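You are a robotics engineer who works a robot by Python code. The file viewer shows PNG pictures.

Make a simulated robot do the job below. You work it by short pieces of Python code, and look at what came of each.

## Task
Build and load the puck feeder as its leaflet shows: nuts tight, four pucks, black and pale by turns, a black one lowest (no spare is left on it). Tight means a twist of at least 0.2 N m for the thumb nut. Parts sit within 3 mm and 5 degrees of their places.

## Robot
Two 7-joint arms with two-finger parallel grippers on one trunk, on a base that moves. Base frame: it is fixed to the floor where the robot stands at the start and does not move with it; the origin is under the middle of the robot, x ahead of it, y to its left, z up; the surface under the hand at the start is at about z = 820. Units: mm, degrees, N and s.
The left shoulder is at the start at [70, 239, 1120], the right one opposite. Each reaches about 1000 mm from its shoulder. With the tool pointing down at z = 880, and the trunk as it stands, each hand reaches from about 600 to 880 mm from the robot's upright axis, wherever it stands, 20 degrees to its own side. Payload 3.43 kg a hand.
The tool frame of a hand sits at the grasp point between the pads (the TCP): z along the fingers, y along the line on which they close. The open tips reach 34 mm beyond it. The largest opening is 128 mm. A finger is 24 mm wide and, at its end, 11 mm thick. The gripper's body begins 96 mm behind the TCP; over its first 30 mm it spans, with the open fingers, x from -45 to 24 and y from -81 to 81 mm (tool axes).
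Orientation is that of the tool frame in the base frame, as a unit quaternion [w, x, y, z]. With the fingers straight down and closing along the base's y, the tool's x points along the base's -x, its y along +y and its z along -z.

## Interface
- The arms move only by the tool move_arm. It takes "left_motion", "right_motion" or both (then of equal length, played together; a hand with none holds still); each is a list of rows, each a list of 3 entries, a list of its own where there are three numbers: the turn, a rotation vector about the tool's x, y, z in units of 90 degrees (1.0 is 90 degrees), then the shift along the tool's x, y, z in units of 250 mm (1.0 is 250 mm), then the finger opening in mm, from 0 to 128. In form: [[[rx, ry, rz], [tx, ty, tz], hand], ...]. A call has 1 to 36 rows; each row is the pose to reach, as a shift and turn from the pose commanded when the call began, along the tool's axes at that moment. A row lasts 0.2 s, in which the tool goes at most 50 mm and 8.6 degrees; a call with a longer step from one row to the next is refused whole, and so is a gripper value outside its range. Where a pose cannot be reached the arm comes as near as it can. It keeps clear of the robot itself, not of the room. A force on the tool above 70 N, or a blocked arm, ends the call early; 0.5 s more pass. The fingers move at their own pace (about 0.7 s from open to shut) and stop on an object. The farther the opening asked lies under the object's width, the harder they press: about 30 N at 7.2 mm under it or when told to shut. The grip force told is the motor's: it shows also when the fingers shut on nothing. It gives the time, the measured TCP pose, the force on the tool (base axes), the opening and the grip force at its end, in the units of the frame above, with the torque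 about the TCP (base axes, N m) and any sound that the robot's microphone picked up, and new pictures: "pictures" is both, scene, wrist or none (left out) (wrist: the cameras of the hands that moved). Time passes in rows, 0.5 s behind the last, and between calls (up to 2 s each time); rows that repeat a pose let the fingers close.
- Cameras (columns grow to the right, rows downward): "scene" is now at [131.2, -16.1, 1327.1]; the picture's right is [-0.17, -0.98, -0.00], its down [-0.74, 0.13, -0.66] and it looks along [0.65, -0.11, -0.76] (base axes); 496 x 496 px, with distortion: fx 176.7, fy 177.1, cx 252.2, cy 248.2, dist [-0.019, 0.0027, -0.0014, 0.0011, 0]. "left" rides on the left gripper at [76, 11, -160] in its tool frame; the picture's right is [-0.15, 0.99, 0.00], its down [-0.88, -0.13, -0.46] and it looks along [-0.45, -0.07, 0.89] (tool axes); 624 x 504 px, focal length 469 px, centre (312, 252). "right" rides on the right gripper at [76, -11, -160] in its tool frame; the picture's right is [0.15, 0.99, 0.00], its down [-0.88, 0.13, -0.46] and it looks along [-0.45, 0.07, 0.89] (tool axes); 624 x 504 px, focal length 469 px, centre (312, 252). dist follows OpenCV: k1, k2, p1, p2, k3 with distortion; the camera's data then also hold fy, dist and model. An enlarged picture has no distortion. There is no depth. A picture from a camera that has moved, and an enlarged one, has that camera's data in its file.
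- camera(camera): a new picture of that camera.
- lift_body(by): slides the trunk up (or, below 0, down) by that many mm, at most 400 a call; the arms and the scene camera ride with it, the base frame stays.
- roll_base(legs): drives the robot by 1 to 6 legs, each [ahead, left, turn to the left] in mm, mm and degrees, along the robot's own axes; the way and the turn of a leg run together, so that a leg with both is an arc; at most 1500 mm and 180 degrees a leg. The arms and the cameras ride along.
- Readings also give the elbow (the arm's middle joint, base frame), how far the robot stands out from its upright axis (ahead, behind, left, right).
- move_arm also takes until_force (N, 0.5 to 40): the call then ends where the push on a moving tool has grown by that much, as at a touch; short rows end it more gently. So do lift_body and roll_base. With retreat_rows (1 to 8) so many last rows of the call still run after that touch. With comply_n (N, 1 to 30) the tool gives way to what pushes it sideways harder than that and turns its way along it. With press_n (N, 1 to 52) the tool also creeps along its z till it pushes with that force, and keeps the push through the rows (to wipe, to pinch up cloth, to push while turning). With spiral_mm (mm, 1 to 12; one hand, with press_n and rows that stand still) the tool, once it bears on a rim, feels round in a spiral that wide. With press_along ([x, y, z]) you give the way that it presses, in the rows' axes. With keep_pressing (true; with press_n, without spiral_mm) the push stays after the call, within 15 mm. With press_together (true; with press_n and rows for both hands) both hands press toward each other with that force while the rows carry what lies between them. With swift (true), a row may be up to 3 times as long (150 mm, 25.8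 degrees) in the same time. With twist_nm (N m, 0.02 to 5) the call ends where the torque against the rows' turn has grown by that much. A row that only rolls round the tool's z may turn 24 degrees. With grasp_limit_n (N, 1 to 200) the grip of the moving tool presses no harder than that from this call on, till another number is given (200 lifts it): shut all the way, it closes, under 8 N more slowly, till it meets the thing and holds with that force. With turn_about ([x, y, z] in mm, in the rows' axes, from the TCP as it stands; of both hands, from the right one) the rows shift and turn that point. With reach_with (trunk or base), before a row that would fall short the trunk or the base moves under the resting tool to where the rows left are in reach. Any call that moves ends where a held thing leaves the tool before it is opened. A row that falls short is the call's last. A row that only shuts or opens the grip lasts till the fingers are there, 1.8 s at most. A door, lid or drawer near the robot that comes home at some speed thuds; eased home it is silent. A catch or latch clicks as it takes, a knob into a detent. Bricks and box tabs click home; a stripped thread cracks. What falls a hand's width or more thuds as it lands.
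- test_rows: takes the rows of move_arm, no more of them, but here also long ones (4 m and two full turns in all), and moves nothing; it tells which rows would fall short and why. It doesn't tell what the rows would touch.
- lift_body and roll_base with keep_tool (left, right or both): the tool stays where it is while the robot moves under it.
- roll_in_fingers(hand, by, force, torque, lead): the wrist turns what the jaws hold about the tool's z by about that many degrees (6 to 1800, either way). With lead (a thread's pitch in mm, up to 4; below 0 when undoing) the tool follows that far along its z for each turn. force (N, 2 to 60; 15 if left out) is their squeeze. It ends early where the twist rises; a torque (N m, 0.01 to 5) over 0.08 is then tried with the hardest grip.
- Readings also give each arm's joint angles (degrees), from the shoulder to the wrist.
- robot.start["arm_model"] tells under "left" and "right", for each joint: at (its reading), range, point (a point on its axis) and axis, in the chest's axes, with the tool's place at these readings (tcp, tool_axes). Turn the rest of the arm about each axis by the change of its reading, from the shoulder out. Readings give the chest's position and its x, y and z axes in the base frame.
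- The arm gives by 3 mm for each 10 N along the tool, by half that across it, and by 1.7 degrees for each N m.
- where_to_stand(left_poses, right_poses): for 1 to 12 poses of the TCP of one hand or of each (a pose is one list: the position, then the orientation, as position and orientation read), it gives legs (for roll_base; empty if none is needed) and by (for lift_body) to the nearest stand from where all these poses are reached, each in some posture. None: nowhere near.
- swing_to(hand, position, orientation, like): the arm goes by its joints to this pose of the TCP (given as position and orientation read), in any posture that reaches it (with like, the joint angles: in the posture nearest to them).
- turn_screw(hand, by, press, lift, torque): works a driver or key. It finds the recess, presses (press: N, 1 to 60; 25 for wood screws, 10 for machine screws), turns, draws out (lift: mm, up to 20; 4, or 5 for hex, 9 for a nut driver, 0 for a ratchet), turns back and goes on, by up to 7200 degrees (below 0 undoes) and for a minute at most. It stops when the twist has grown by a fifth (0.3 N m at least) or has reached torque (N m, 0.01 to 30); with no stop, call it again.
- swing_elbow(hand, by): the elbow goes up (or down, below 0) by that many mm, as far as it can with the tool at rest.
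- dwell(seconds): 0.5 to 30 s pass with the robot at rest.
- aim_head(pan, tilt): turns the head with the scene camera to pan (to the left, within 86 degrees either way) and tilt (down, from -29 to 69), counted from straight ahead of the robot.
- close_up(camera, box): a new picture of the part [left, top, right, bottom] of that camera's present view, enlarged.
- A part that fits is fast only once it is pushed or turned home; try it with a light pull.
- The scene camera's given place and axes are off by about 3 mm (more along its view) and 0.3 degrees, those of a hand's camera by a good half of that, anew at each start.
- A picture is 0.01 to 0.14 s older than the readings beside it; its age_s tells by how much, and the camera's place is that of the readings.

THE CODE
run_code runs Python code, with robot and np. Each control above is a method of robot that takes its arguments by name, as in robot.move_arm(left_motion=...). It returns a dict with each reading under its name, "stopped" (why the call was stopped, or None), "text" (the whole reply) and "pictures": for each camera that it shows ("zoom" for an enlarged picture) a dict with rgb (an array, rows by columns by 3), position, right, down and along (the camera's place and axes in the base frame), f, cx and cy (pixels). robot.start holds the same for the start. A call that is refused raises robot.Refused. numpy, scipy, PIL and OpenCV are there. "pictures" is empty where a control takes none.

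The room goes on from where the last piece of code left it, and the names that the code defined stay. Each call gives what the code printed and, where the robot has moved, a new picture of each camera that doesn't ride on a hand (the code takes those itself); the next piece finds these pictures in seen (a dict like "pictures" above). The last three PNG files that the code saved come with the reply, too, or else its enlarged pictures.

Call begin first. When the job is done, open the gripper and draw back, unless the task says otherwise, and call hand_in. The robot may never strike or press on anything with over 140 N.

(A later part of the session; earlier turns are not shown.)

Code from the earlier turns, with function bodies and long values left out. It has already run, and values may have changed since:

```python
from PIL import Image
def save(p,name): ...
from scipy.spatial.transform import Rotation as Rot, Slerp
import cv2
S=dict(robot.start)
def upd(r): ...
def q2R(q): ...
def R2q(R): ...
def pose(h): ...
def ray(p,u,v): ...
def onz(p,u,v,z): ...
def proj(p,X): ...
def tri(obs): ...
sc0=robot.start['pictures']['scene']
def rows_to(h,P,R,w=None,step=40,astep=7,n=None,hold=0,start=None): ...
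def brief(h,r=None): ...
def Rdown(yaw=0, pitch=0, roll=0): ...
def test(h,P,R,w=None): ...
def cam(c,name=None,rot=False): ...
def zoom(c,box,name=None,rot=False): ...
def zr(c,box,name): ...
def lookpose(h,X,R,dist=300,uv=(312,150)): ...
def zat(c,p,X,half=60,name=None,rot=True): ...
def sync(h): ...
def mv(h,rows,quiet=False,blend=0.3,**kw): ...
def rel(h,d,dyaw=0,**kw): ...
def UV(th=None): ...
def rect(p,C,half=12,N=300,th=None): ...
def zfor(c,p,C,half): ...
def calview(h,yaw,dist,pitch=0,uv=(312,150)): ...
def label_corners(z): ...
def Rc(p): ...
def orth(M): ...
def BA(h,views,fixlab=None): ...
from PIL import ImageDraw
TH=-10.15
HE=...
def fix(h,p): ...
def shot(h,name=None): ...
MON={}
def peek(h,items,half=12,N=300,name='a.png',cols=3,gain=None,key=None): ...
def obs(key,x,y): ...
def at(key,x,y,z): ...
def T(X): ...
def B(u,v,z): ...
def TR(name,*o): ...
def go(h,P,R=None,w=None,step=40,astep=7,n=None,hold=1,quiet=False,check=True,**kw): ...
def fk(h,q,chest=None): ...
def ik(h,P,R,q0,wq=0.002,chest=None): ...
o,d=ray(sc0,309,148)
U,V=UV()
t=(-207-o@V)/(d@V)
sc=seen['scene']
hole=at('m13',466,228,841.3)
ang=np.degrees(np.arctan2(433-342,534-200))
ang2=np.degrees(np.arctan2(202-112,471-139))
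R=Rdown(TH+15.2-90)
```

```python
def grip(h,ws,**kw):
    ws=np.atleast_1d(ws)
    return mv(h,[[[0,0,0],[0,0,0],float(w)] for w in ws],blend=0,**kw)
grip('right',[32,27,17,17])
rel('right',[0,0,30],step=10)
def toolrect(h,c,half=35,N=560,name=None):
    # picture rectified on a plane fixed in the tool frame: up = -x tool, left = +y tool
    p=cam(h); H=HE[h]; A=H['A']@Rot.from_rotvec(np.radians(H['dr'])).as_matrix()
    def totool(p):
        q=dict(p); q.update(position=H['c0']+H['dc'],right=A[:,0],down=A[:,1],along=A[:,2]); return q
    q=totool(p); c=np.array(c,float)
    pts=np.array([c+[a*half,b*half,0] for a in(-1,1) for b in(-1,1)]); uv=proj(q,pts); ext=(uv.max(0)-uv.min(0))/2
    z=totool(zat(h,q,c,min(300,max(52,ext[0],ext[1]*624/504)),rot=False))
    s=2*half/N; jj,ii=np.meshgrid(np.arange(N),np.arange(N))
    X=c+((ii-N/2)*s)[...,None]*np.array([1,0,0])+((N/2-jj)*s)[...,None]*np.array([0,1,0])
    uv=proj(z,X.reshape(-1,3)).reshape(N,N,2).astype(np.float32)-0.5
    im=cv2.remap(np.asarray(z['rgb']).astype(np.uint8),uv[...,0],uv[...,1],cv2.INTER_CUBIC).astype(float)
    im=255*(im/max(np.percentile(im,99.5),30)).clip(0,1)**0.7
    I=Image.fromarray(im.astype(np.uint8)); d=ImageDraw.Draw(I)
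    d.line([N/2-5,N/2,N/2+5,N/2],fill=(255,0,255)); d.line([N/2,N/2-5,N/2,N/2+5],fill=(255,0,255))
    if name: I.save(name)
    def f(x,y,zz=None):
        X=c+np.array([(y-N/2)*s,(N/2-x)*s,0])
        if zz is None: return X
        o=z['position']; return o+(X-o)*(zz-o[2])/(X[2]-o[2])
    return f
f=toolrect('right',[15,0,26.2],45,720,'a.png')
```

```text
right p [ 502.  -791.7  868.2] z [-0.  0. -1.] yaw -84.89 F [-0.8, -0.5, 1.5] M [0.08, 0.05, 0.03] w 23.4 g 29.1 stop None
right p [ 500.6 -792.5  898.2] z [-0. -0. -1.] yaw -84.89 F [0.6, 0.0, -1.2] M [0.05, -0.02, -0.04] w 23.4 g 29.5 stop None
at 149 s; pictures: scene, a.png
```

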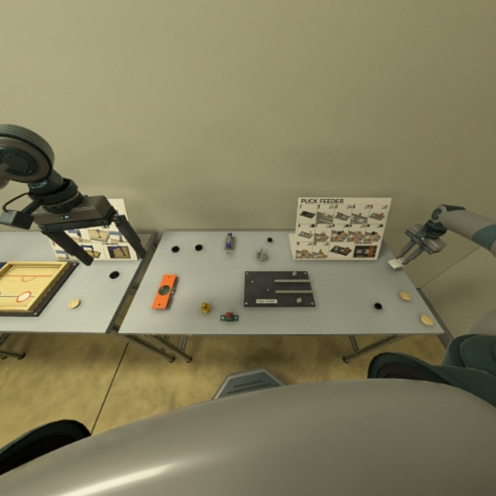

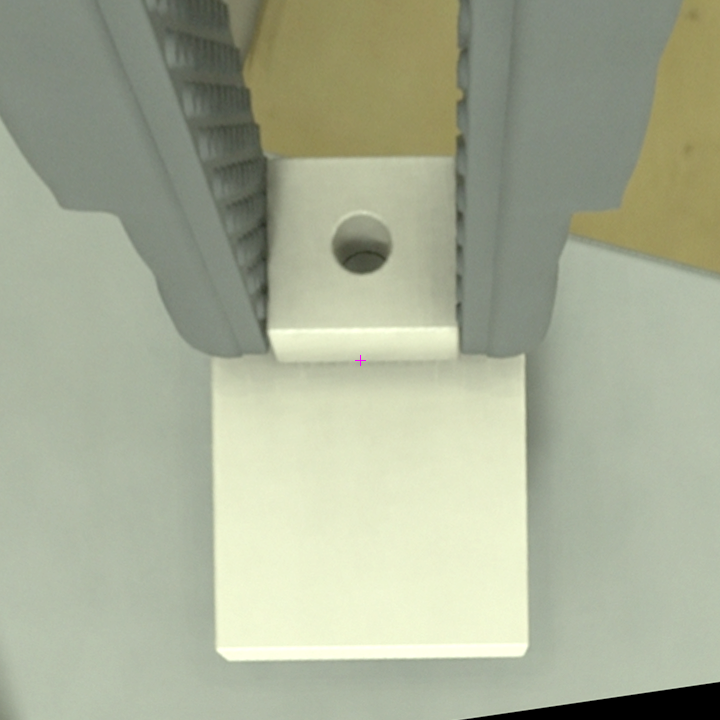

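```python
rel('right',[0,0,60])
go('right',B(520,-420,960),Rdown(0),step=30)
go('right',B(513.3,-110.6,940),Rdown(79.9),step=30); print(S['right_joint angles'])
go('right',B(513.3,-110.6,895),step=12,hold=2)
peek('right',dict(sl=list(B(513.3,-125,841.6))+[50]),N=800,name='a.png')
f=toolrect('right',[15,0,26.2],45,720,'b.png')
```

```text
right p [ 502.1 -791.9  956.8] z [ 0.  0. -1.] yaw -84.89 F [0.1, -0.4, -0.7] M [0.0, 0.03, -0.02] w 23.4 g 29.6 stop None
right p [ 437.5 -503.2  960.4] z [-0. -0. -1.] yaw -0.11 F [0.2, 0.0, -0.8] M [0.02, -0.01, 0.0] w 23.4 g 29.5 stop None
right p [ 484.8 -198.2  942.2] z [-0. -0. -1.] yaw 79.86 F [-1.1, 0.2, -0.3] M [-0.02, 0.0, -0.02] w 23.4 g 29.7 stop None
[68.9, 44.9, -87.9, 121.6, 70.5, -87.0, -2.8]
right p [ 486.2 -200.1  893.2] z [-0. -0. -1.] yaw 79.86 F [0.5, 0.1, 0.1] M [0.01, -0.02, -0.03] w 23.4 g 29.2 stop None
montage m15 cam [ 482.92 -276.16 1053.81]
at 158 s; pictures: scene, a.png, b.png
```

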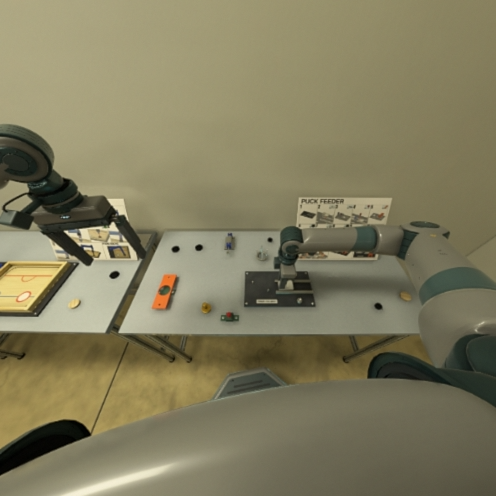

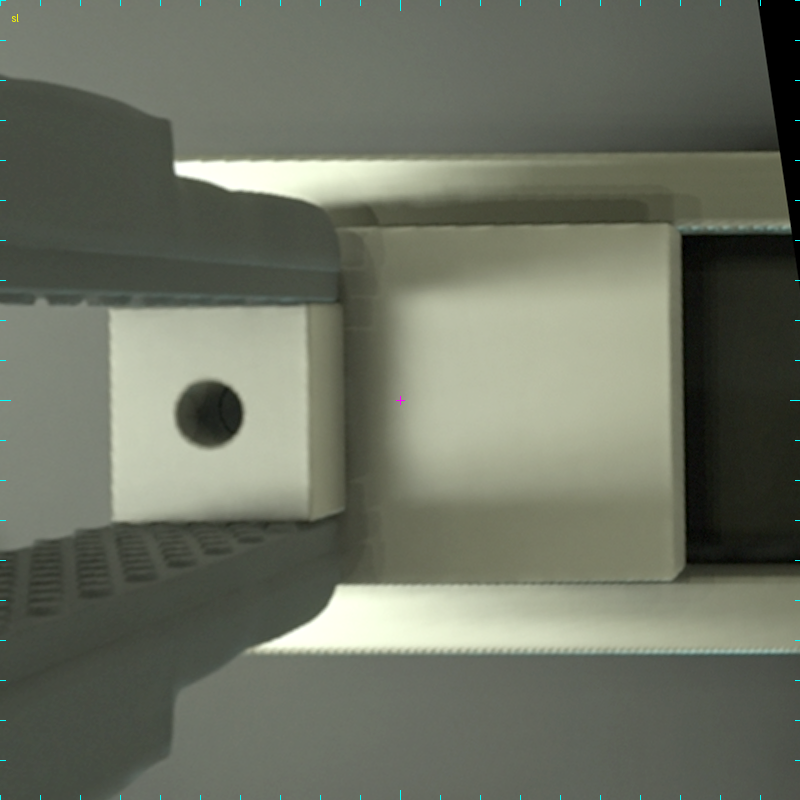

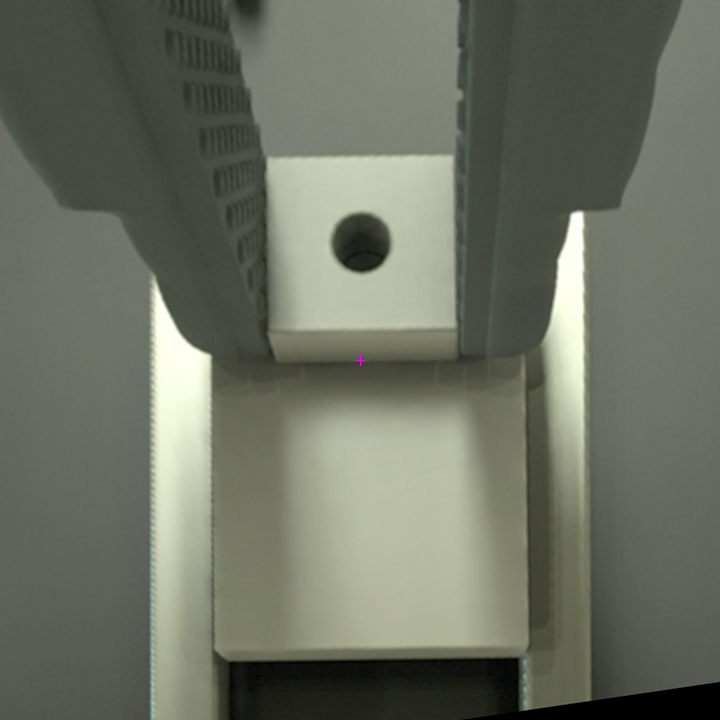

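```python
M=MON['m15']; z=M['rec'][0][1]; print(T(z['tool'][0]),z['f'],z['cx'],z['cy'])
def prof(z,v,zz,u0,u1,dv=2):
    us=np.arange(u0,u1,0.05); out=0
    g=np.asarray(z['rgb']).astype(np.float32).mean(2)
    for vv in np.linspace(v-dv,v+dv,9):
        X=np.array([B(u,vv,zz) for u in us]); uv=(proj(z,X)-0.5).astype(np.float32)
        out=out+cv2.remap(g,uv[None,:,0],uv[None,:,1],cv2.INTER_LINEAR)[0]
    return us,out/9
from scipy.ndimage import gaussian_filter1d
from scipy.signal import find_peaks
def edges(z,v,zz,u0,u1,thr=0.12):
    us,g=prof(z,v,zz,u0,u1); d=gaussian_filter1d(g,3,order=1); pk,_=find_peaks(abs(d),height=thr*abs(d).max())
    return [(round(float(us[i]),2),round(float(d[i]),1)) for i in pk]
for v in(-110,-125,-140,-155,-165): print(v,edges(z,v,841.6,478,549))
zs=z['tool'][0][2]-38
for v in(-122,-135,-152): print('sl',v,edges(z,v,zs,488,538))
print(T(at('m15',209,413,zs+11.8)))
save(z,'a.png')
```

```text
[ 513.08 -111.12  893.45] 976.4 308.9 435.3
-110 [(481.85, 6.8), (483.45, -5.3), (498.4, 2.8), (525.05, -6.5), (538.95, 10.3), (543.25, -12.3)]
-125 [(481.8, 6.1), (489.05, -1.5), (490.25, -8.6), (535.0, -4.3), (538.45, 2.7), (538.8, 2.8), (540.25, 1.1), (543.3, -8.3)]
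-140 [(481.7, 5.8), (485.4, -0.8), (486.2, -0.8), (489.4, -0.8), (490.25, -5.1), (528.3, -0.8), (535.2, -4.7), (538.4, 1.0), (539.05, 1.1), (540.15, 0.9), (542.65, 1.6), (543.35, -2.3), (544.15, -2.1)]
-155 [(481.65, 6.8), (482.55, 1.6), (485.75, -0.9), (490.25, -3.3), (490.8, 3.4), (535.4, -5.1), (539.1, 0.9), (544.25, -3.3)]
-165 [(481.65, 7.7), (482.2, -1.0), (490.4, -2.3), (491.25, -2.4), (492.8, -1.3), (534.15, 3.7), (534.65, 3.8), (535.9, -1.6), (544.3, -4.0)]
sl -122 [(489.6, -1.9), (491.2, -2.1), (492.45, -7.4), (500.65, 1.7), (525.2, -1.2), (529.1, 0.9), (533.65, 1.0), (534.25, -1.6), (537.15, 4.0)]
sl -135 [(491.6, -1.2), (492.45, -7.2), (526.95, -1.4), (534.35, -5.0), (537.4, 1.6)]
sl -152 [(488.3, -0.8), (488.85, -0.8), (492.45, -3.7), (492.95, 2.5), (534.6, -5.4), (537.5, 1.0)]
[ 513.17 -111.47  867.25]
at 158 s; pictures: a.png
```

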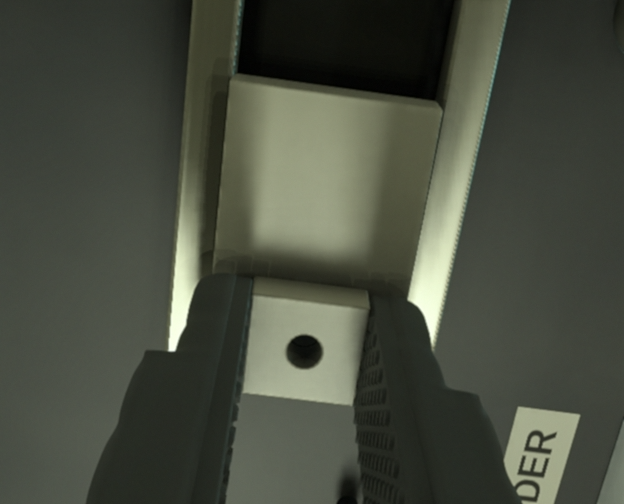

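```python
def relT(h,du,dv,dz,**kw): return rel(h,B(du,dv,dz),**kw)
relT('right',-0.4,0.6,0,hold=1)
r=rel('right',[0,0,-21],step=1.2,hold=0,until_force=3)
peek('right',dict(sl=list(B(513.3,-105,851.3))+[65]),N=780,name='a.png')
```

```text
right p [ 486.1 -199.9  893.2] z [-0. -0. -1.] yaw 79.86 F [-0.4, 0.5, -0.9] M [-0.06, -0.02, -0.04] w 23.4 g 29.7 stop None
  >> stopped in row 15 (right hand) : the force on the tool changed by as much as was asked; the commanded pose now lies on the row's line, as far along as the tool got
right p [ 486.1 -199.3  879.7] z [-0.   -0.01 -1.  ] yaw 79.86 F [0.0, -0.5, -0.5] M [-0.03, 0.0, -0.04] w 23.4 g 29.5 stop stopped in row 15 (right hand): the force on the tool changed by as much as was asked; the commanded pose now lies on the row's line, as far along as the tool got
montage m16 cam [ 483.52 -275.34 1040.17]
at 162 s; pictures: scene, a.png
```

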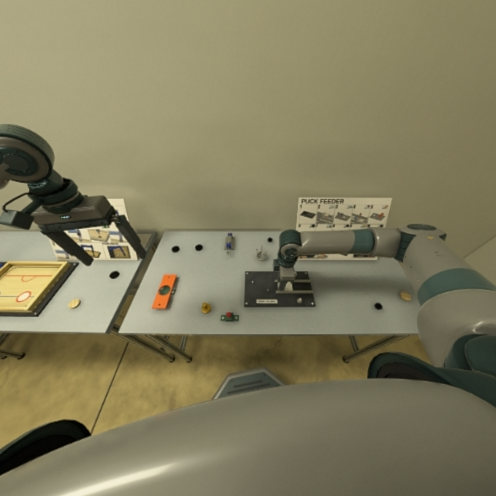

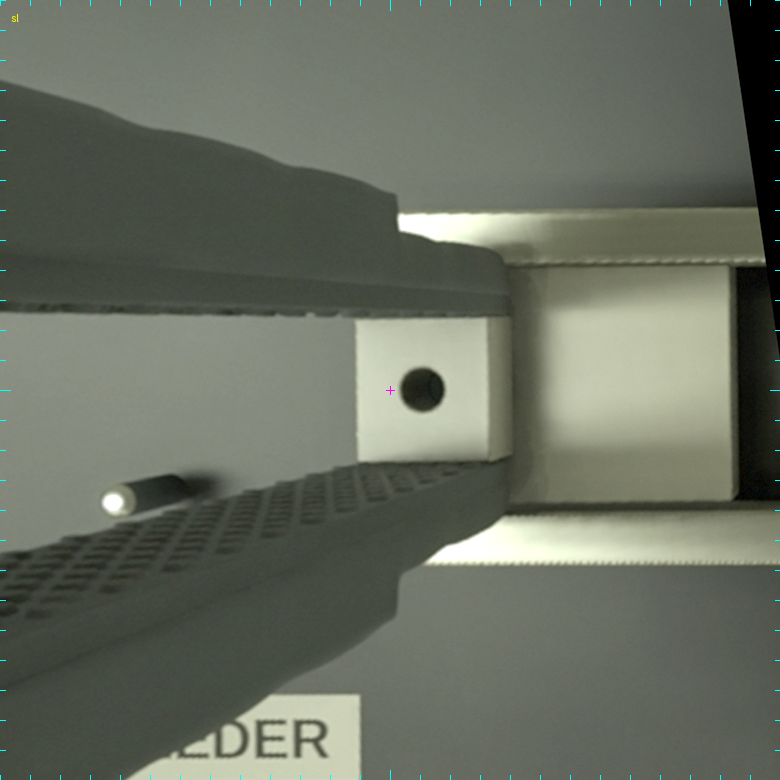

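```python
print(T(at('m16',422,389,853.5)),T(at('m16',114,502,847.5)),T(at('m16',175,488,832)))
r=rel('right',[0,0,-4],step=0.5,hold=0,until_force=5)
print(T(pose('right')[0]))
```

```text
[ 513.59 -111.21  853.5 ] [494.03 -56.45 847.5 ] [494.16 -57.25 832.  ]
  >> stopped in row 6 (right hand) : the force on the tool changed by as much as was asked; the commanded pose now lies on the row's line, as far along as the tool got
right p [ 486.1 -198.8  879.7] z [-0.   -0.01 -1.  ] yaw 79.86 F [0.0, -0.5, 0.2] M [-0.01, -0.01, 0.01] w 23.4 g 29.1 stop stopped in row 6 (right hand): the force on the tool changed by as much as was asked; the commanded pose now lies on the row's line, as far along as the tool got
[ 513.53 -110.03  879.7 ]
at 164 s; pictures: scene
```

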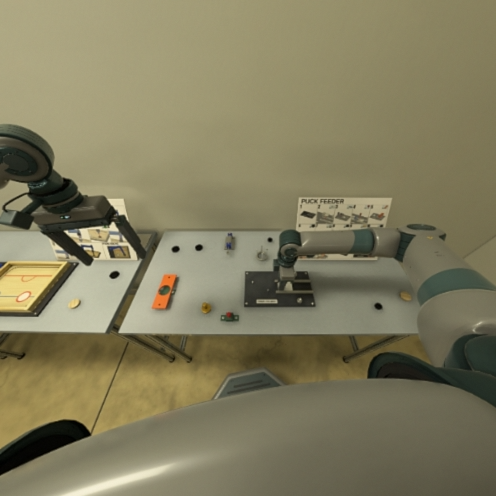

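```python
rel('right',[0,0,0.3],hold=0)
grip('right',[26,30,36,40])
rel('right',[0,0,40],step=12)
go('right',B(513,-20,925),w=60,hold=2)
peek('right',dict(hole=list(B(513.3,-110.6,853))+[16],dowN=list(B(494.2,-55.4,847.5))+[16],rail=list(B(539,-90,843))+[16]),N=400,name='a.png'); shot('right','b.png');
```

```text
right p [ 486.  -198.8  879.7] z [-0. -0. -1.] yaw 79.86 F [0.2, -0.5, -0.5] M [-0.05, 0.03, 0.0] w 23.4 g 29.8 stop None
right p [ 485.9 -199.1  879.2] z [ 0.   -0.01 -1.  ] yaw 79.77 F [0.2, -0.2, -0.3] M [-0.02, -0.03, 0.01] w 39.5 g 0.1 stop None
right p [ 485.3 -198.1  920.4] z [ 0.   -0.01 -1.  ] yaw 79.77 F [0.3, -0.4, 0.5] M [0.0, -0.01, -0.01] w 39.5 g 0.1 stop None
right p [ 500.5 -110.9  925.2] z [-0. -0. -1.] yaw 79.7 F [-0.3, 0.2, -0.2] M [0.0, 0.0, -0.02] w 59.7 g 0.1 stop None
montage m17 cam [ 497.63 -186.96 1085.16]
at 168 s; pictures: scene, a.png, b.png
```

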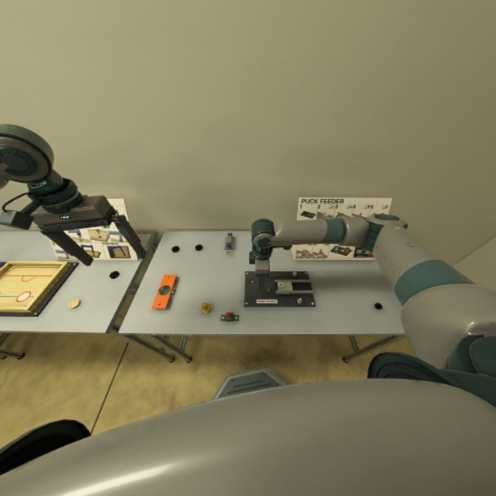

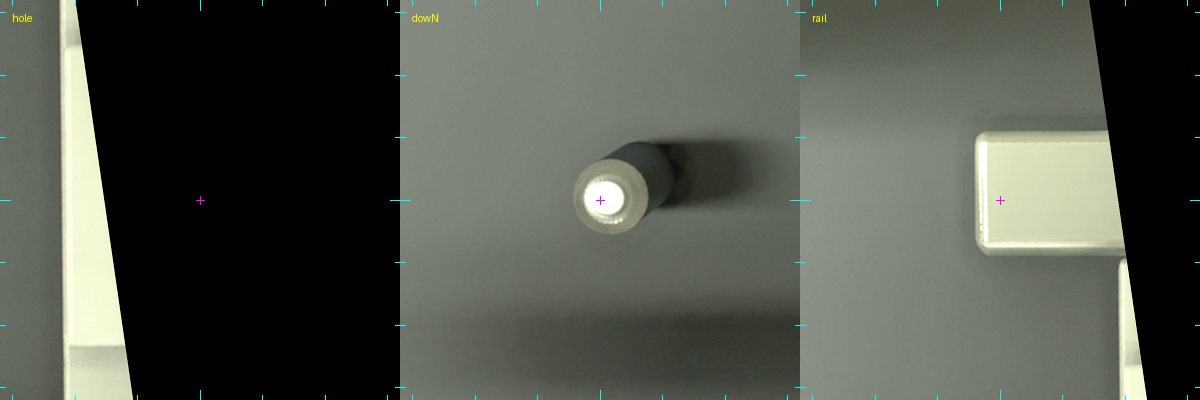

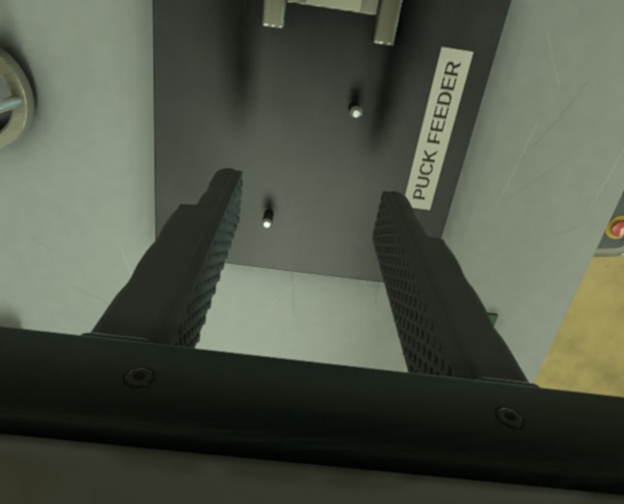

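```python
go('right',B(525,-75,935),Rdown(-18.6),w=90,hold=3)
peek('right',dict(hole=list(B(513.3,-110.6,853))+[16],dowN=list(B(494.2,-55.4,847.5))+[16],rail=list(B(539,-90,843))+[16]),N=400,name='a.png'); shot('right','b.png');
```

```text
right p [ 503.4 -166.2  933.8] z [ 0.  0. -1.] yaw -18.53 F [0.4, 0.9, 0.5] M [-0.04, -0.02, 0.0] w 89.9 g 0.1 stop None
montage m18 cam [ 427.95 -152.94 1093.8 ]
at 172 s; pictures: scene, a.png, b.png
```

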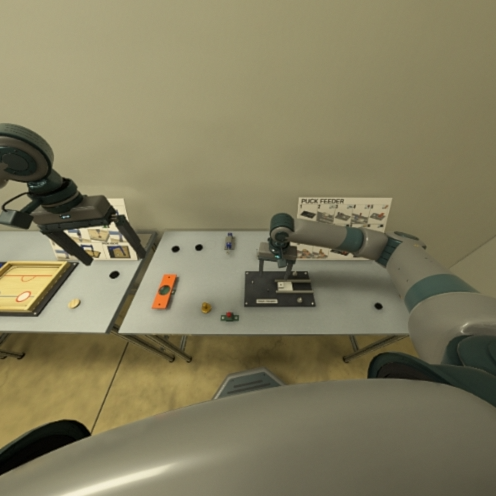

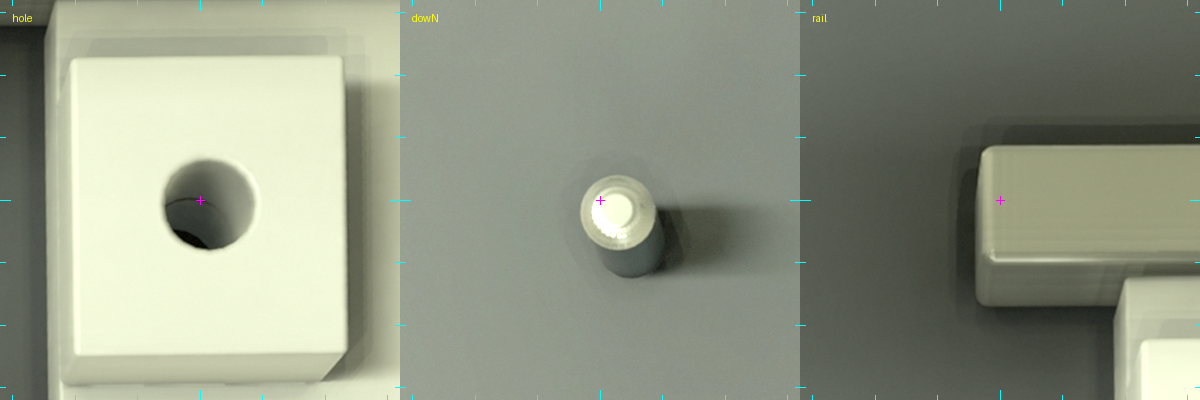

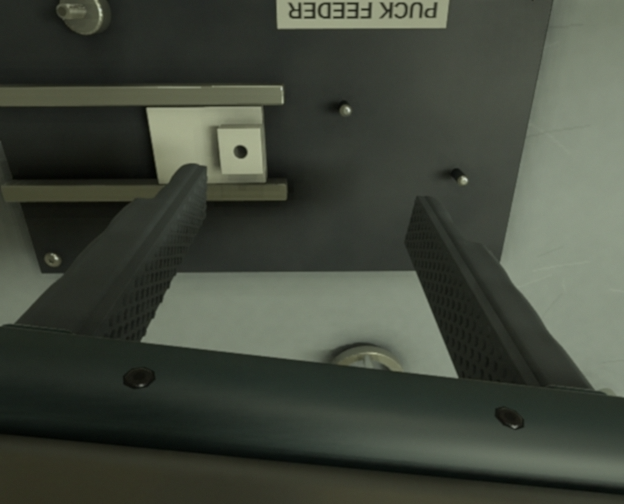

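```python
go('right',B(513.3,-110.2,925),Rdown(79.9),w=44,hold=1)
go('right',B(513.3,-110.2,880.5),w=44,hold=2,step=10)
peek('right',dict(sl=list(B(513.3,-105,853.5))+[65]),N=780,name='a.png')
```

```text
right p [ 486.  -197.7  925. ] z [-0.  0. -1.] yaw 80.18 F [-0.3, 0.3, 0.0] M [-0.03, -0.05, -0.03] w 43.8 g 0.0 stop None
right p [ 485.2 -198.   880.1] z [ 0.  0. -1.] yaw 80.18 F [-0.2, -0.4, -0.1] M [-0.02, 0.03, 0.01] w 43.8 g 0.0 stop None
montage m19 cam [ 482.91 -275.12 1039.98]
at 177 s; pictures: scene, a.png
```

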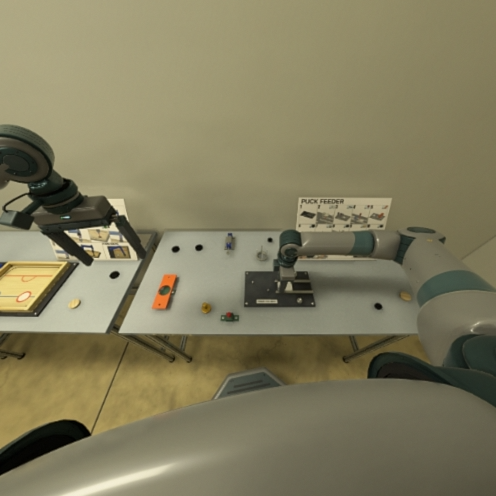

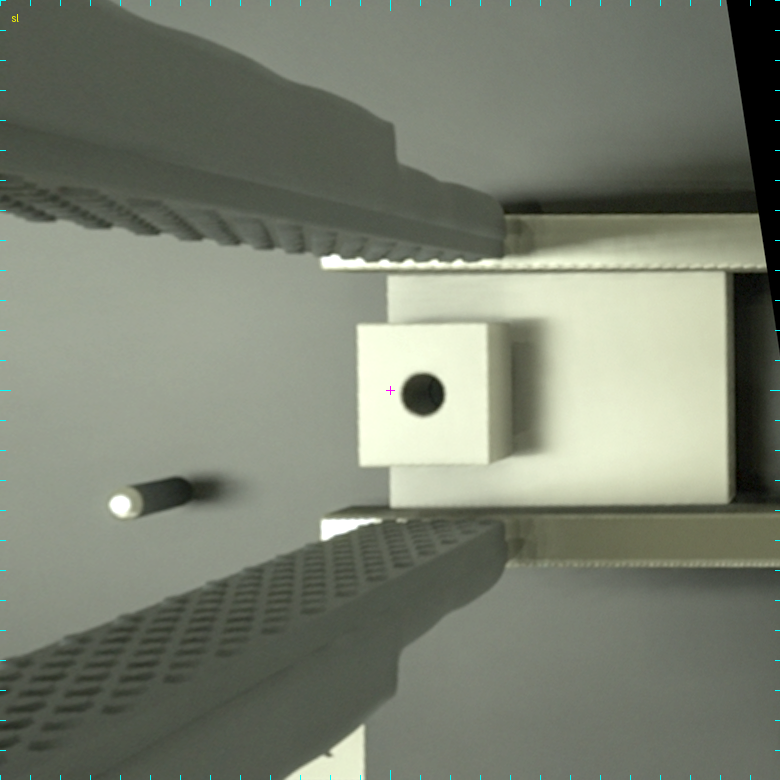

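```python
print(T(at('m19',423,394,853.5))-T(at('m19',121,504,847.5)))
grip('right',[32,27,20,20])
relT('right',0,-1.4,0,hold=2,n=2)
peek('right',dict(sl=list(B(513.3,-105,853.5))+[65]),N=780,name='a.png')
```

```text
[ 19.28 -54.37   6.  ]
right p [ 485.2 -198.3  880.5] z [ 0.  0. -1.] yaw 80.18 F [0.3, 1.1, 1.9] M [-0.09, -0.04, -0.02] w 23.9 g 15.3 stop None
right p [ 486.2 -199.2  880.6] z [ 0.    0.01 -1.  ] yaw 80.18 F [0.5, 0.6, 2.5] M [-0.09, -0.07, 0.03] w 23.9 g 15.1 stop None
montage m20 cam [ 482.51 -277.06 1040.4 ]
at 179 s; pictures: scene, a.png
```

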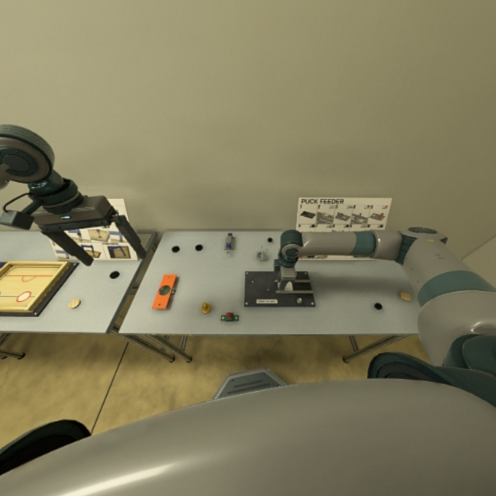

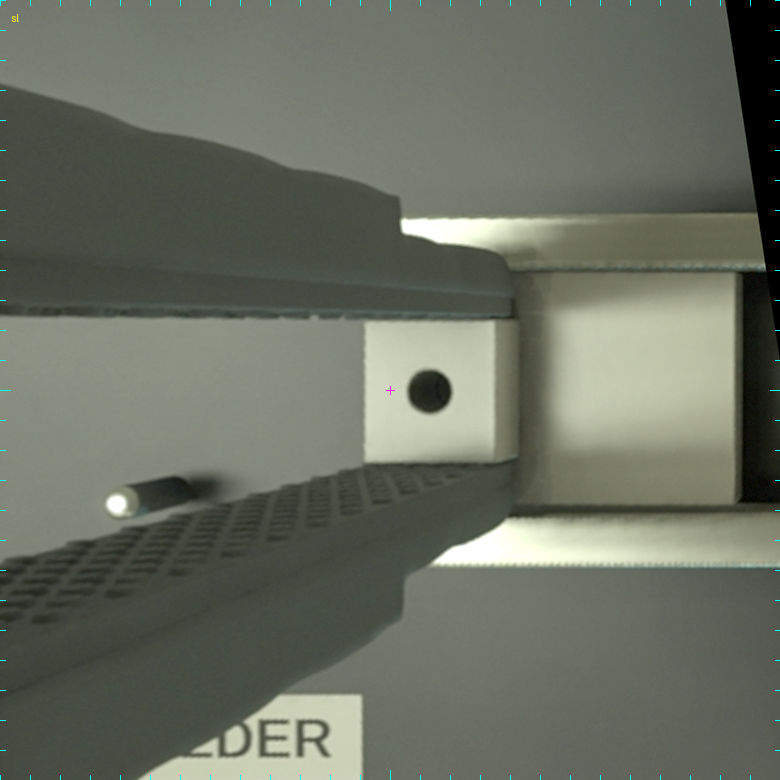

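```python
print(T(at('m20',430,391,853.5))-T(at('m20',117,504,847.5)))
relT('right',-0.6,0.15,0,hold=2,n=1)
grip('right',[26,30,36,42])
rel('right',[0,0,45],step=12)
go('right',B(525,-75,935),Rdown(-18.6),w=100,hold=3)
peek('right',dict(hole=list(B(513.3,-110.6,853))+[16],dowN=list(B(494.2,-55.4,847.5))+[16],rail=list(B(539,-90,843))+[16]),N=400,name='a.png')
go('right',B(480,-450,960),Rdown(-10),w=100)
R=Rdown(TH)
for z in (950,872): 
    print(ik('left',B(783,136.8,z),R,np.array([85,10,-90,50,-88,80,-130.]),chest=[3,0,1240]))
print(robot.where_to_stand(left_poses=[list(B(783,136.8,870))+R2q(R),list(B(783,136.8,960))+R2q(R),list(B(513,-22,882))+R2q(Rdown(80))]))
```

```text
[ 19.78 -56.28   6.  ]
right p [ 486.1 -199.3  880.6] z [ 0.    0.01 -1.  ] yaw 80.18 F [0.5, -0.1, 2.3] M [-0.08, -0.03, -0.02] w 23.9 g 15.1 stop None
right p [ 485.4 -200.2  879.3] z [-0.  0. -1.] yaw 80.18 F [0.2, -0.3, -0.5] M [-0.05, 0.0, 0.01] w 41.7 g 0.1 stop None
right p [ 484.4 -200.6  925.2] z [ 0.  0. -1.] yaw 80.18 F [-0.2, 0.8, 0.6] M [0.01, 0.0, -0.02] w 41.7 g 0.0 stop None
right p [ 503.3 -166.3  934.7] z [-0.  0. -1.] yaw -18.53 F [-0.2, 0.3, 0.0] M [-0.01, 0.0, 0.01] w 99.3 g 0.0 stop None
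montage m21 cam [ 428.42 -152.13 1094.99]
right p [ 392.1 -528.2  959.5] z [ 0.  0. -1.] yaw -9.87 F [0.0, -0.5, -1.2] M [-0.02, 0.0, -0.03] w 99.3 g 0.0 stop None
(array([  85.91,  -13.05,  -92.23,   12.63,  -89.66,   85.88, -164.41]), np.float64(0.0028932475544952286), array([ 478.22,  113.05, 1209.93]))
(array([  79.56,  -14.  ,  -90.16,    9.91,  -94.32,   79.03, -165.86]), np.float64(5.474822889348875), array([ 470.4 ,  106.21, 1166.42]))
{'stopped': None, 'text': 'legs: [[150.0, -75.0, 0.0]]\nby: -100.0', 'legs': [[150.0, -75.0, 0.0]], 'by': -100.0, 'pictures': {}}
at 190 s; pictures: scene, a.png
```

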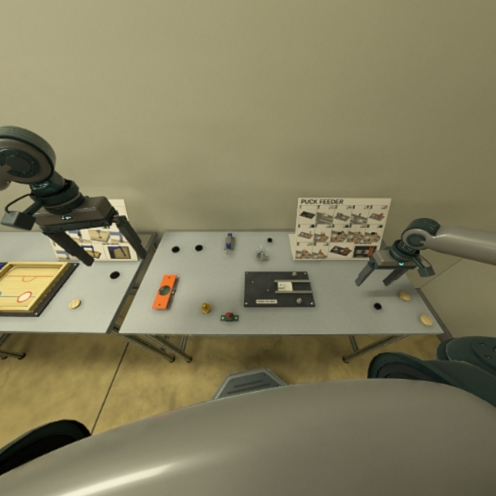

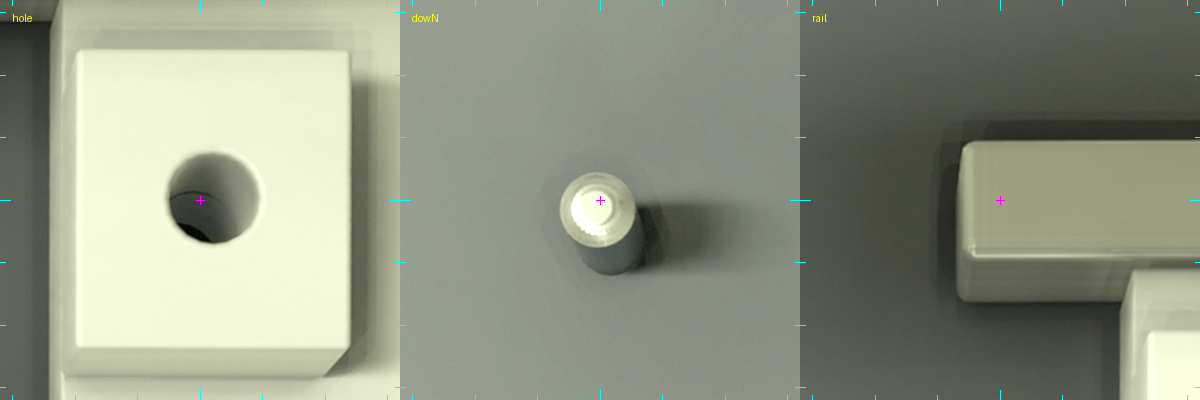

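```python
go('right',[420,-620,950],Rdown(-10),w=100)
r=upd(robot.lift_body(by=-140,keep_tool='right')); sync('right'); sync('left'); brief('right'); brief('left'); print(S['right_joint angles'],S['right_elbow'],S['chest position'])
go('left',B(700,140,1000),Rdown(TH),w=50)
go('left',B(783,136.8,940),Rdown(TH),w=50,hold=3); print(S['left_joint angles'],S['left_elbow'],S['chest position'])
peek('left',dict(cyl=list(B(775,136.8,831))+[70]),N=840,name='a.png')
```

```text
right p [ 418.8 -621.   948.5] z [-0.    0.01 -1.  ] yaw -9.87 F [0.2, 0.3, 0.8] M [0.02, -0.01, -0.01] w 99.3 g 0.0 stop None
right p [ 421.  -620.3  949.8] z [ 0.  0. -1.] yaw -9.98 F [-0.6, -0.3, 0.7] M [-0.02, -0.02, 0.01] w 99.3 g 0.1 stop None
left p [ 479.2  299.3 1048.1] z [-0.01 -0.   -1.  ] yaw 0.11 F [0.9, 0.2, 0.8] M [0.0, 0.02, -0.02] w 127.6 g 0.1 stop None
[56.3, 93.4, -57.8, 106.7, 91.5, -87.7, 23.7] [83.0, -668.7, 1198.6] [4.1, -1.0, 1185.2]
left p [ 716.3   15.2 1001.9] z [ 0.  0. -1.] yaw -10.21 F [-0.4, -0.5, 0.3] M [0.0, 0.03, 0.0] w 50.6 g 0.1 stop None
left p [792.8  -4.4 940.4] z [ 0.  0. -1.] yaw -10.21 F [-0.2, 0.2, -0.2] M [-0.01, -0.02, -0.02] w 50.6 g 0.0 stop None
[91.0, -6.4, -96.7, 27.9, -83.8, 87.5, -156.1] [490.8, 157.6, 1191.2] [4.9, -3.2, 1185.4]
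montage m22 cam [ 721.54   20.52 1100.57]
at 200 s; pictures: scene, a.png
```

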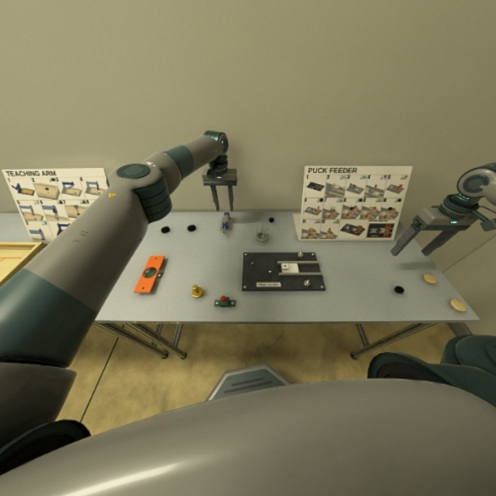

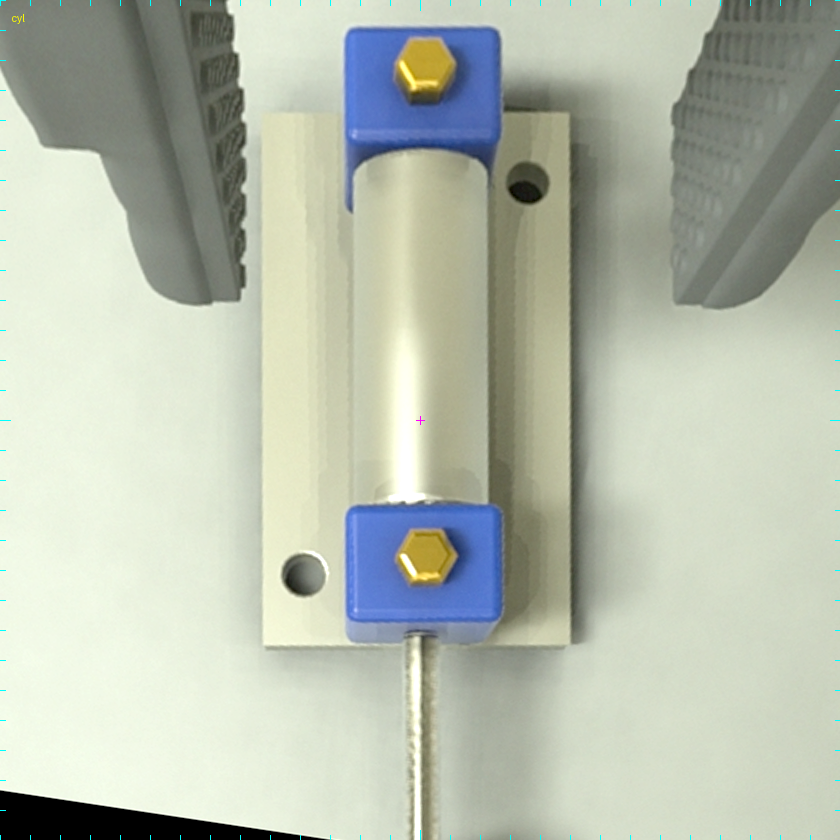

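```python
c=(at('m22',304,573,830.5)+at('m22',528,183,830.5))/2; print(T(c))
go('left',B(780.5,137.2,900),Rdown(TH+0.05),w=40,hold=0,step=15)
go('left',B(780.5,137.2,873),w=40,hold=2,step=8)
f=toolrect('left',[15,0,42],60,720,'a.png')
```

```text
[782.14 137.45 830.5 ]
left p [793.1  -3.3 899.6] z [-0.   -0.01 -1.  ] yaw -10.33 F [-0.1, 0.6, -0.1] M [0.0, 0.01, -0.01] w 40.2 g 0.0 stop None
left p [791.9  -2.  873.5] z [-0.   -0.01 -1.  ] yaw -10.33 F [0.9, -0.1, -0.1] M [-0.01, 0.01, 0.0] w 40.2 g 0.2 stop None
at 202 s; pictures: scene, a.png
```

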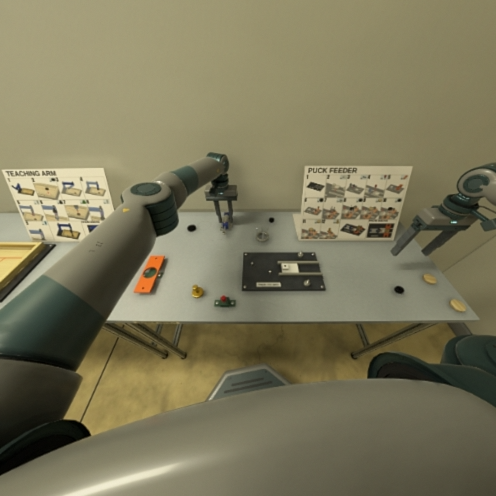

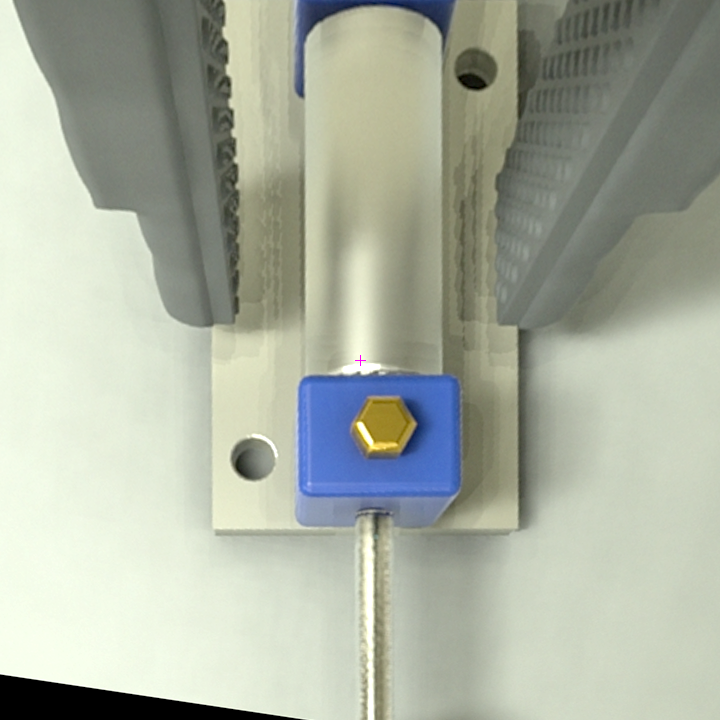

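```python
grip('left',[30,24,12,12])
rel('left',[0,0,25],step=8)
f=toolrect('left',[15,0,42],60,720,'a.png')
r=upd(robot.dwell(seconds=0.6)); print(S['left_mean force'])
```

```text
left p [791.6  -2.1 873.6] z [-0. -0. -1.] yaw -9.98 F [1.3, 0.7, 0.3] M [-0.03, 0.03, -0.02] w 20.2 g 24.0 stop None
left p [792.6  -2.8 898. ] z [-0. -0. -1.] yaw -10.1 F [-0.3, -0.7, -1.9] M [0.0, 0.02, 0.03] w 20.2 g 24.1 stop None
[0.2, -0.02, -2.06]
at 206 s; pictures: scene, a.png
```

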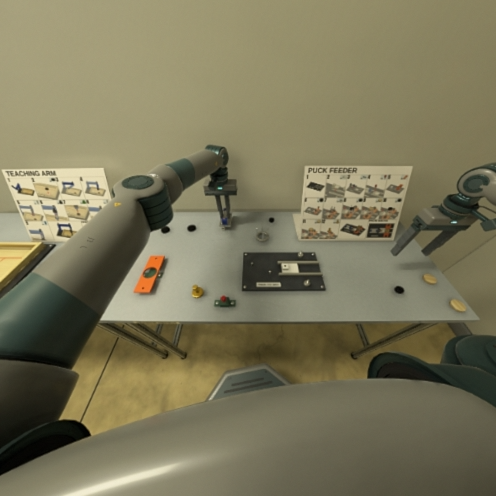

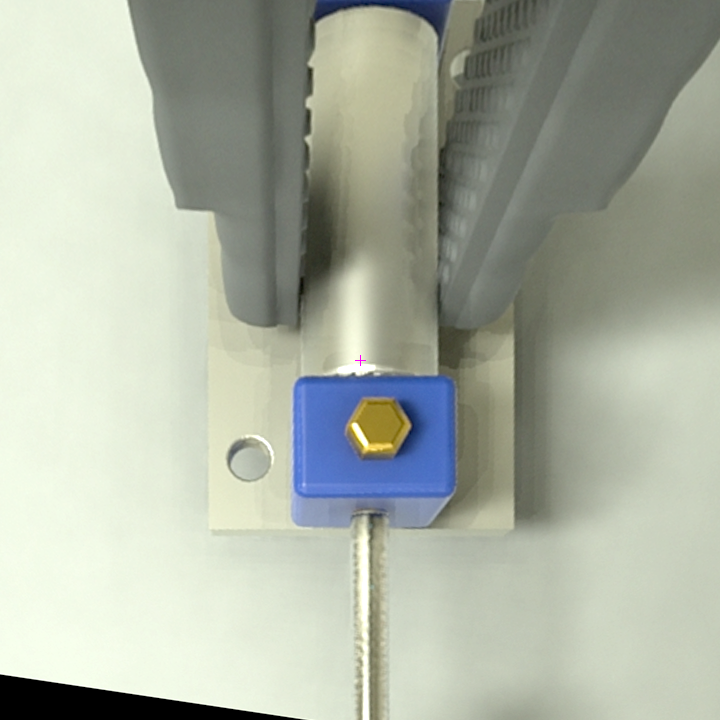

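```python
print(f(250,458,45.5),f(471,69,45.5)); hA=f(250,458,45.5); hB=f(471,69,45.5)
rel('left',[0,0,75],step=20)
go('left',B(600,90,975),Rdown(35),step=25)
go('left',B(512.6,-24.85,960),Rdown(79.9),step=25)
go('left',B(512.6,-24.85,930),step=10,hold=3); print(S['left_joint angles'])
peek('left',dict(c=list(B(513,-50,848))+[70]),N=840,name='a.png'); shot('left','b.png');
```

```text
[30.58 18.44 45.5 ] [-35.38 -19.03  45.5 ]
left p [790.2  -1.3 972.2] z [-0. -0. -1.] yaw -9.98 F [0.4, 0.2, -2.0] M [-0.01, -0.01, 0.02] w 20.2 g 24.3 stop None
left p [607.7 -16.3 972.6] z [-0.  0. -1.] yaw 35.17 F [-0.2, 0.3, -1.3] M [0.01, 0.02, 0.02] w 20.2 g 23.5 stop None
left p [ 499.9 -116.   958.6] z [ 0. -0. -1.] yaw 80.1 F [0.1, 0.3, -1.0] M [-0.03, 0.04, -0.02] w 20.2 g 24.4 stop None
left p [ 499.7 -115.9  931.6] z [ 0. -0. -1.] yaw 80.02 F [-0.6, 0.3, -1.5] M [0.01, 0.02, -0.05] w 20.2 g 23.9 stop None
[97.6, 1.5, -101.5, 98.7, -84.4, 77.6, -4.1]
montage m23 cam [ 474.64 -187.76 1091.36]
at 214 s; pictures: scene, a.png, b.png
```

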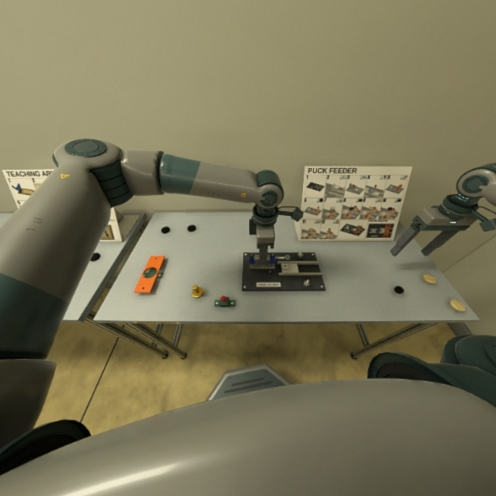

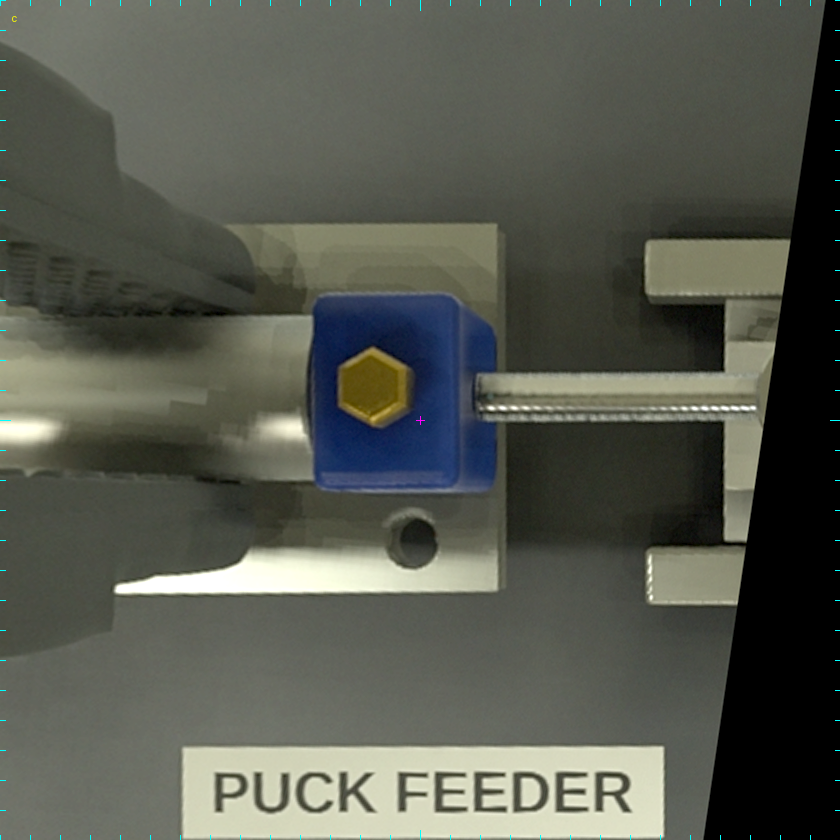

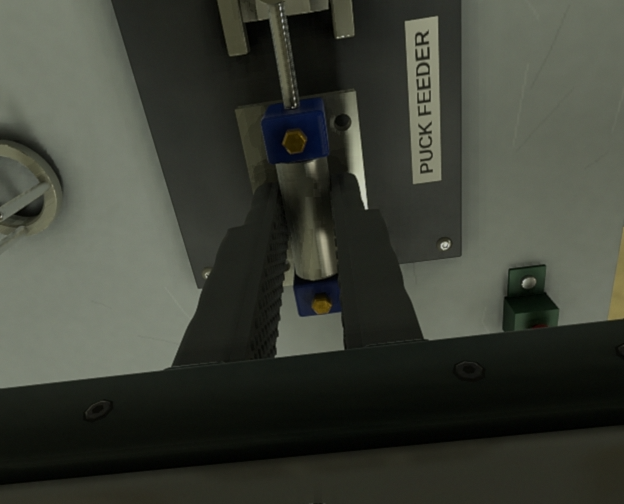

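```python
z=MON['m23']['rec'][0][1]; tz=z['tool'][0][2]; print(T(z['tool'][0]))
hA_w=T(at('m23',412,541,tz-45.5)); print('holeA',hA_w)
print('rails',T(at('m23',645,240,842.5)),T(at('m23',647,604,842.5)))
print('label',[T(at('m23',*c,832)) for c in[(183,746),(664,746)]])
U,V=UV(); print('label ref',T([432.15,-126.03,832])+[8.05,42.6,0],T([432.15,-126.03,832])+[8.05,-42.6,0])
for v in(-15,-25,-35,-45,-58,-64): print(v,edges(z,v,tz-45.5,482,545,0.2))
```

```text
[512.4  -26.17 930.99]
holeA [493.98 -56.76 885.49]
rails [543.97 -87.19 842.5 ] [481.93 -87.53 842.5 ]
label [array([455.93,  -4.54, 832.  ]), array([455.93, -89.98, 832.  ])]
label ref [455.65  -5.3  832.  ] [455.65 -90.5  832.  ]
-15 [(486.7, 6.6), (488.0, -5.8)]
-25 [(486.7, 12.1), (489.3, -11.1)]
-35 [(486.8, 11.5), (492.1, -3.3), (492.9, -2.8), (525.8, -3.5)]
-45 [(486.8, 10.2), (492.3, -2.3), (492.7, -2.3), (538.75, -2.7)]
-58 [(486.9, 8.0), (490.15, -4.5), (500.85, 3.2), (501.45, -2.5), (528.7, 1.8), (538.8, -2.7)]
-64 [(486.9, 6.6), (492.2, -1.5), (500.9, 2.2), (538.8, -2.7)]
at 214 s; pictures: none, as the robot has not moved
```

```python
relT('left',0.2,1.7,-27,step=7,hold=3)
peek('left',dict(c=list(B(510,-65,848))+[40]),N=800,name='a.png')
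```

```text
left p [ 501.9 -113.4  902.4] z [ 0. -0. -1.] yaw 80.1 F [0.3, -0.5, -0.8] M [0.01, 0.0, 0.0] w 20.2 g 23.9 stop None
montage m24 cam [ 476.13 -185.59 1063.26]
at 215 s; pictures: scene, a.png
```

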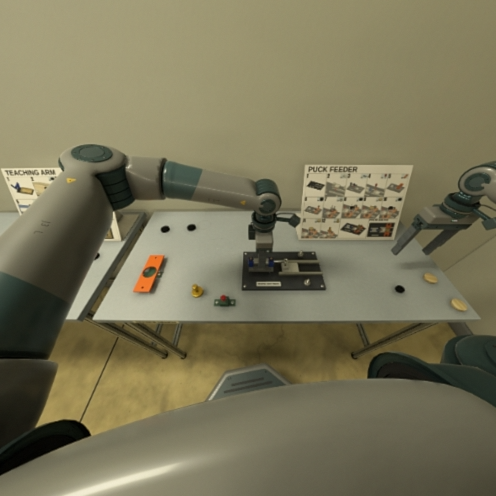

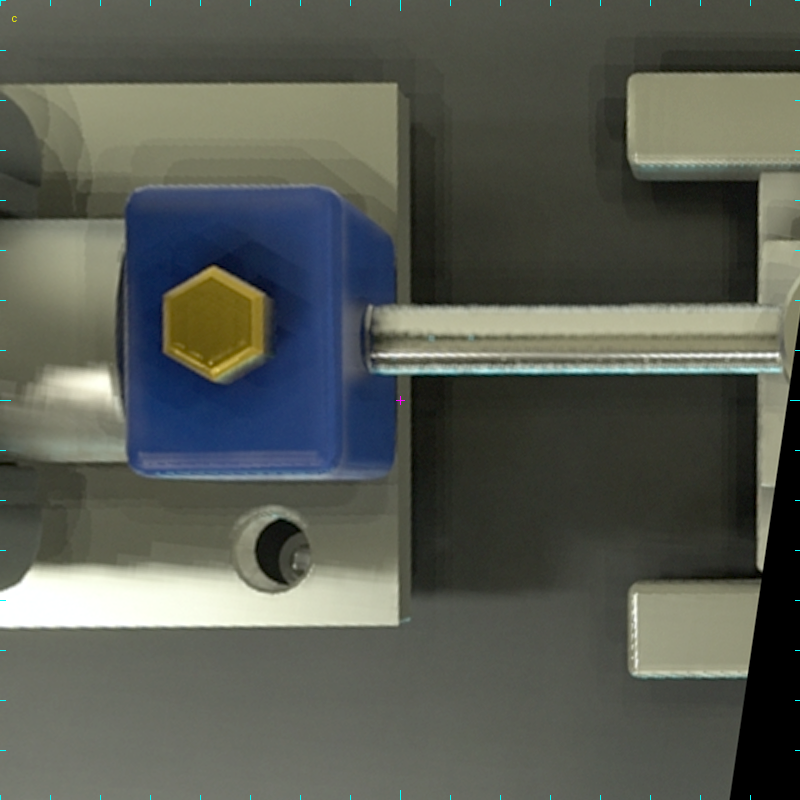

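```python
relT('left',-0.65,-0.6,0,hold=1)
r=rel('left',[0,0,-23],step=1.0,hold=0,until_force=5)
peek('left',dict(c=list(B(510,-65,843))+[40]),N=800,name='a.png')
```

```text
left p [ 500.2 -113.6  903.3] z [ 0. -0. -1.] yaw 80.02 F [0.4, -0.1, -1.7] M [0.05, -0.02, -0.02] w 20.2 g 24.4 stop None
  >> stopped in row 23 (left hand) : the force on the tool changed by as much as was asked; the commanded pose now lies on the row's line, as far along as the tool got
left p [ 499.4 -114.2  885.4] z [ 0. -0. -1.] yaw 80.02 F [-1.1, -2.0, 0.1] M [-0.01, -0.04, -0.01] w 20.1 g 29.8 stop stopped in row 23 (left hand): the force on the tool changed by as much as was asked; the commanded pose now lies on the row's line, as far along as the tool got
montage m25 cam [ 474.27 -186.22 1045.99]
at 221 s; pictures: scene, a.png
```

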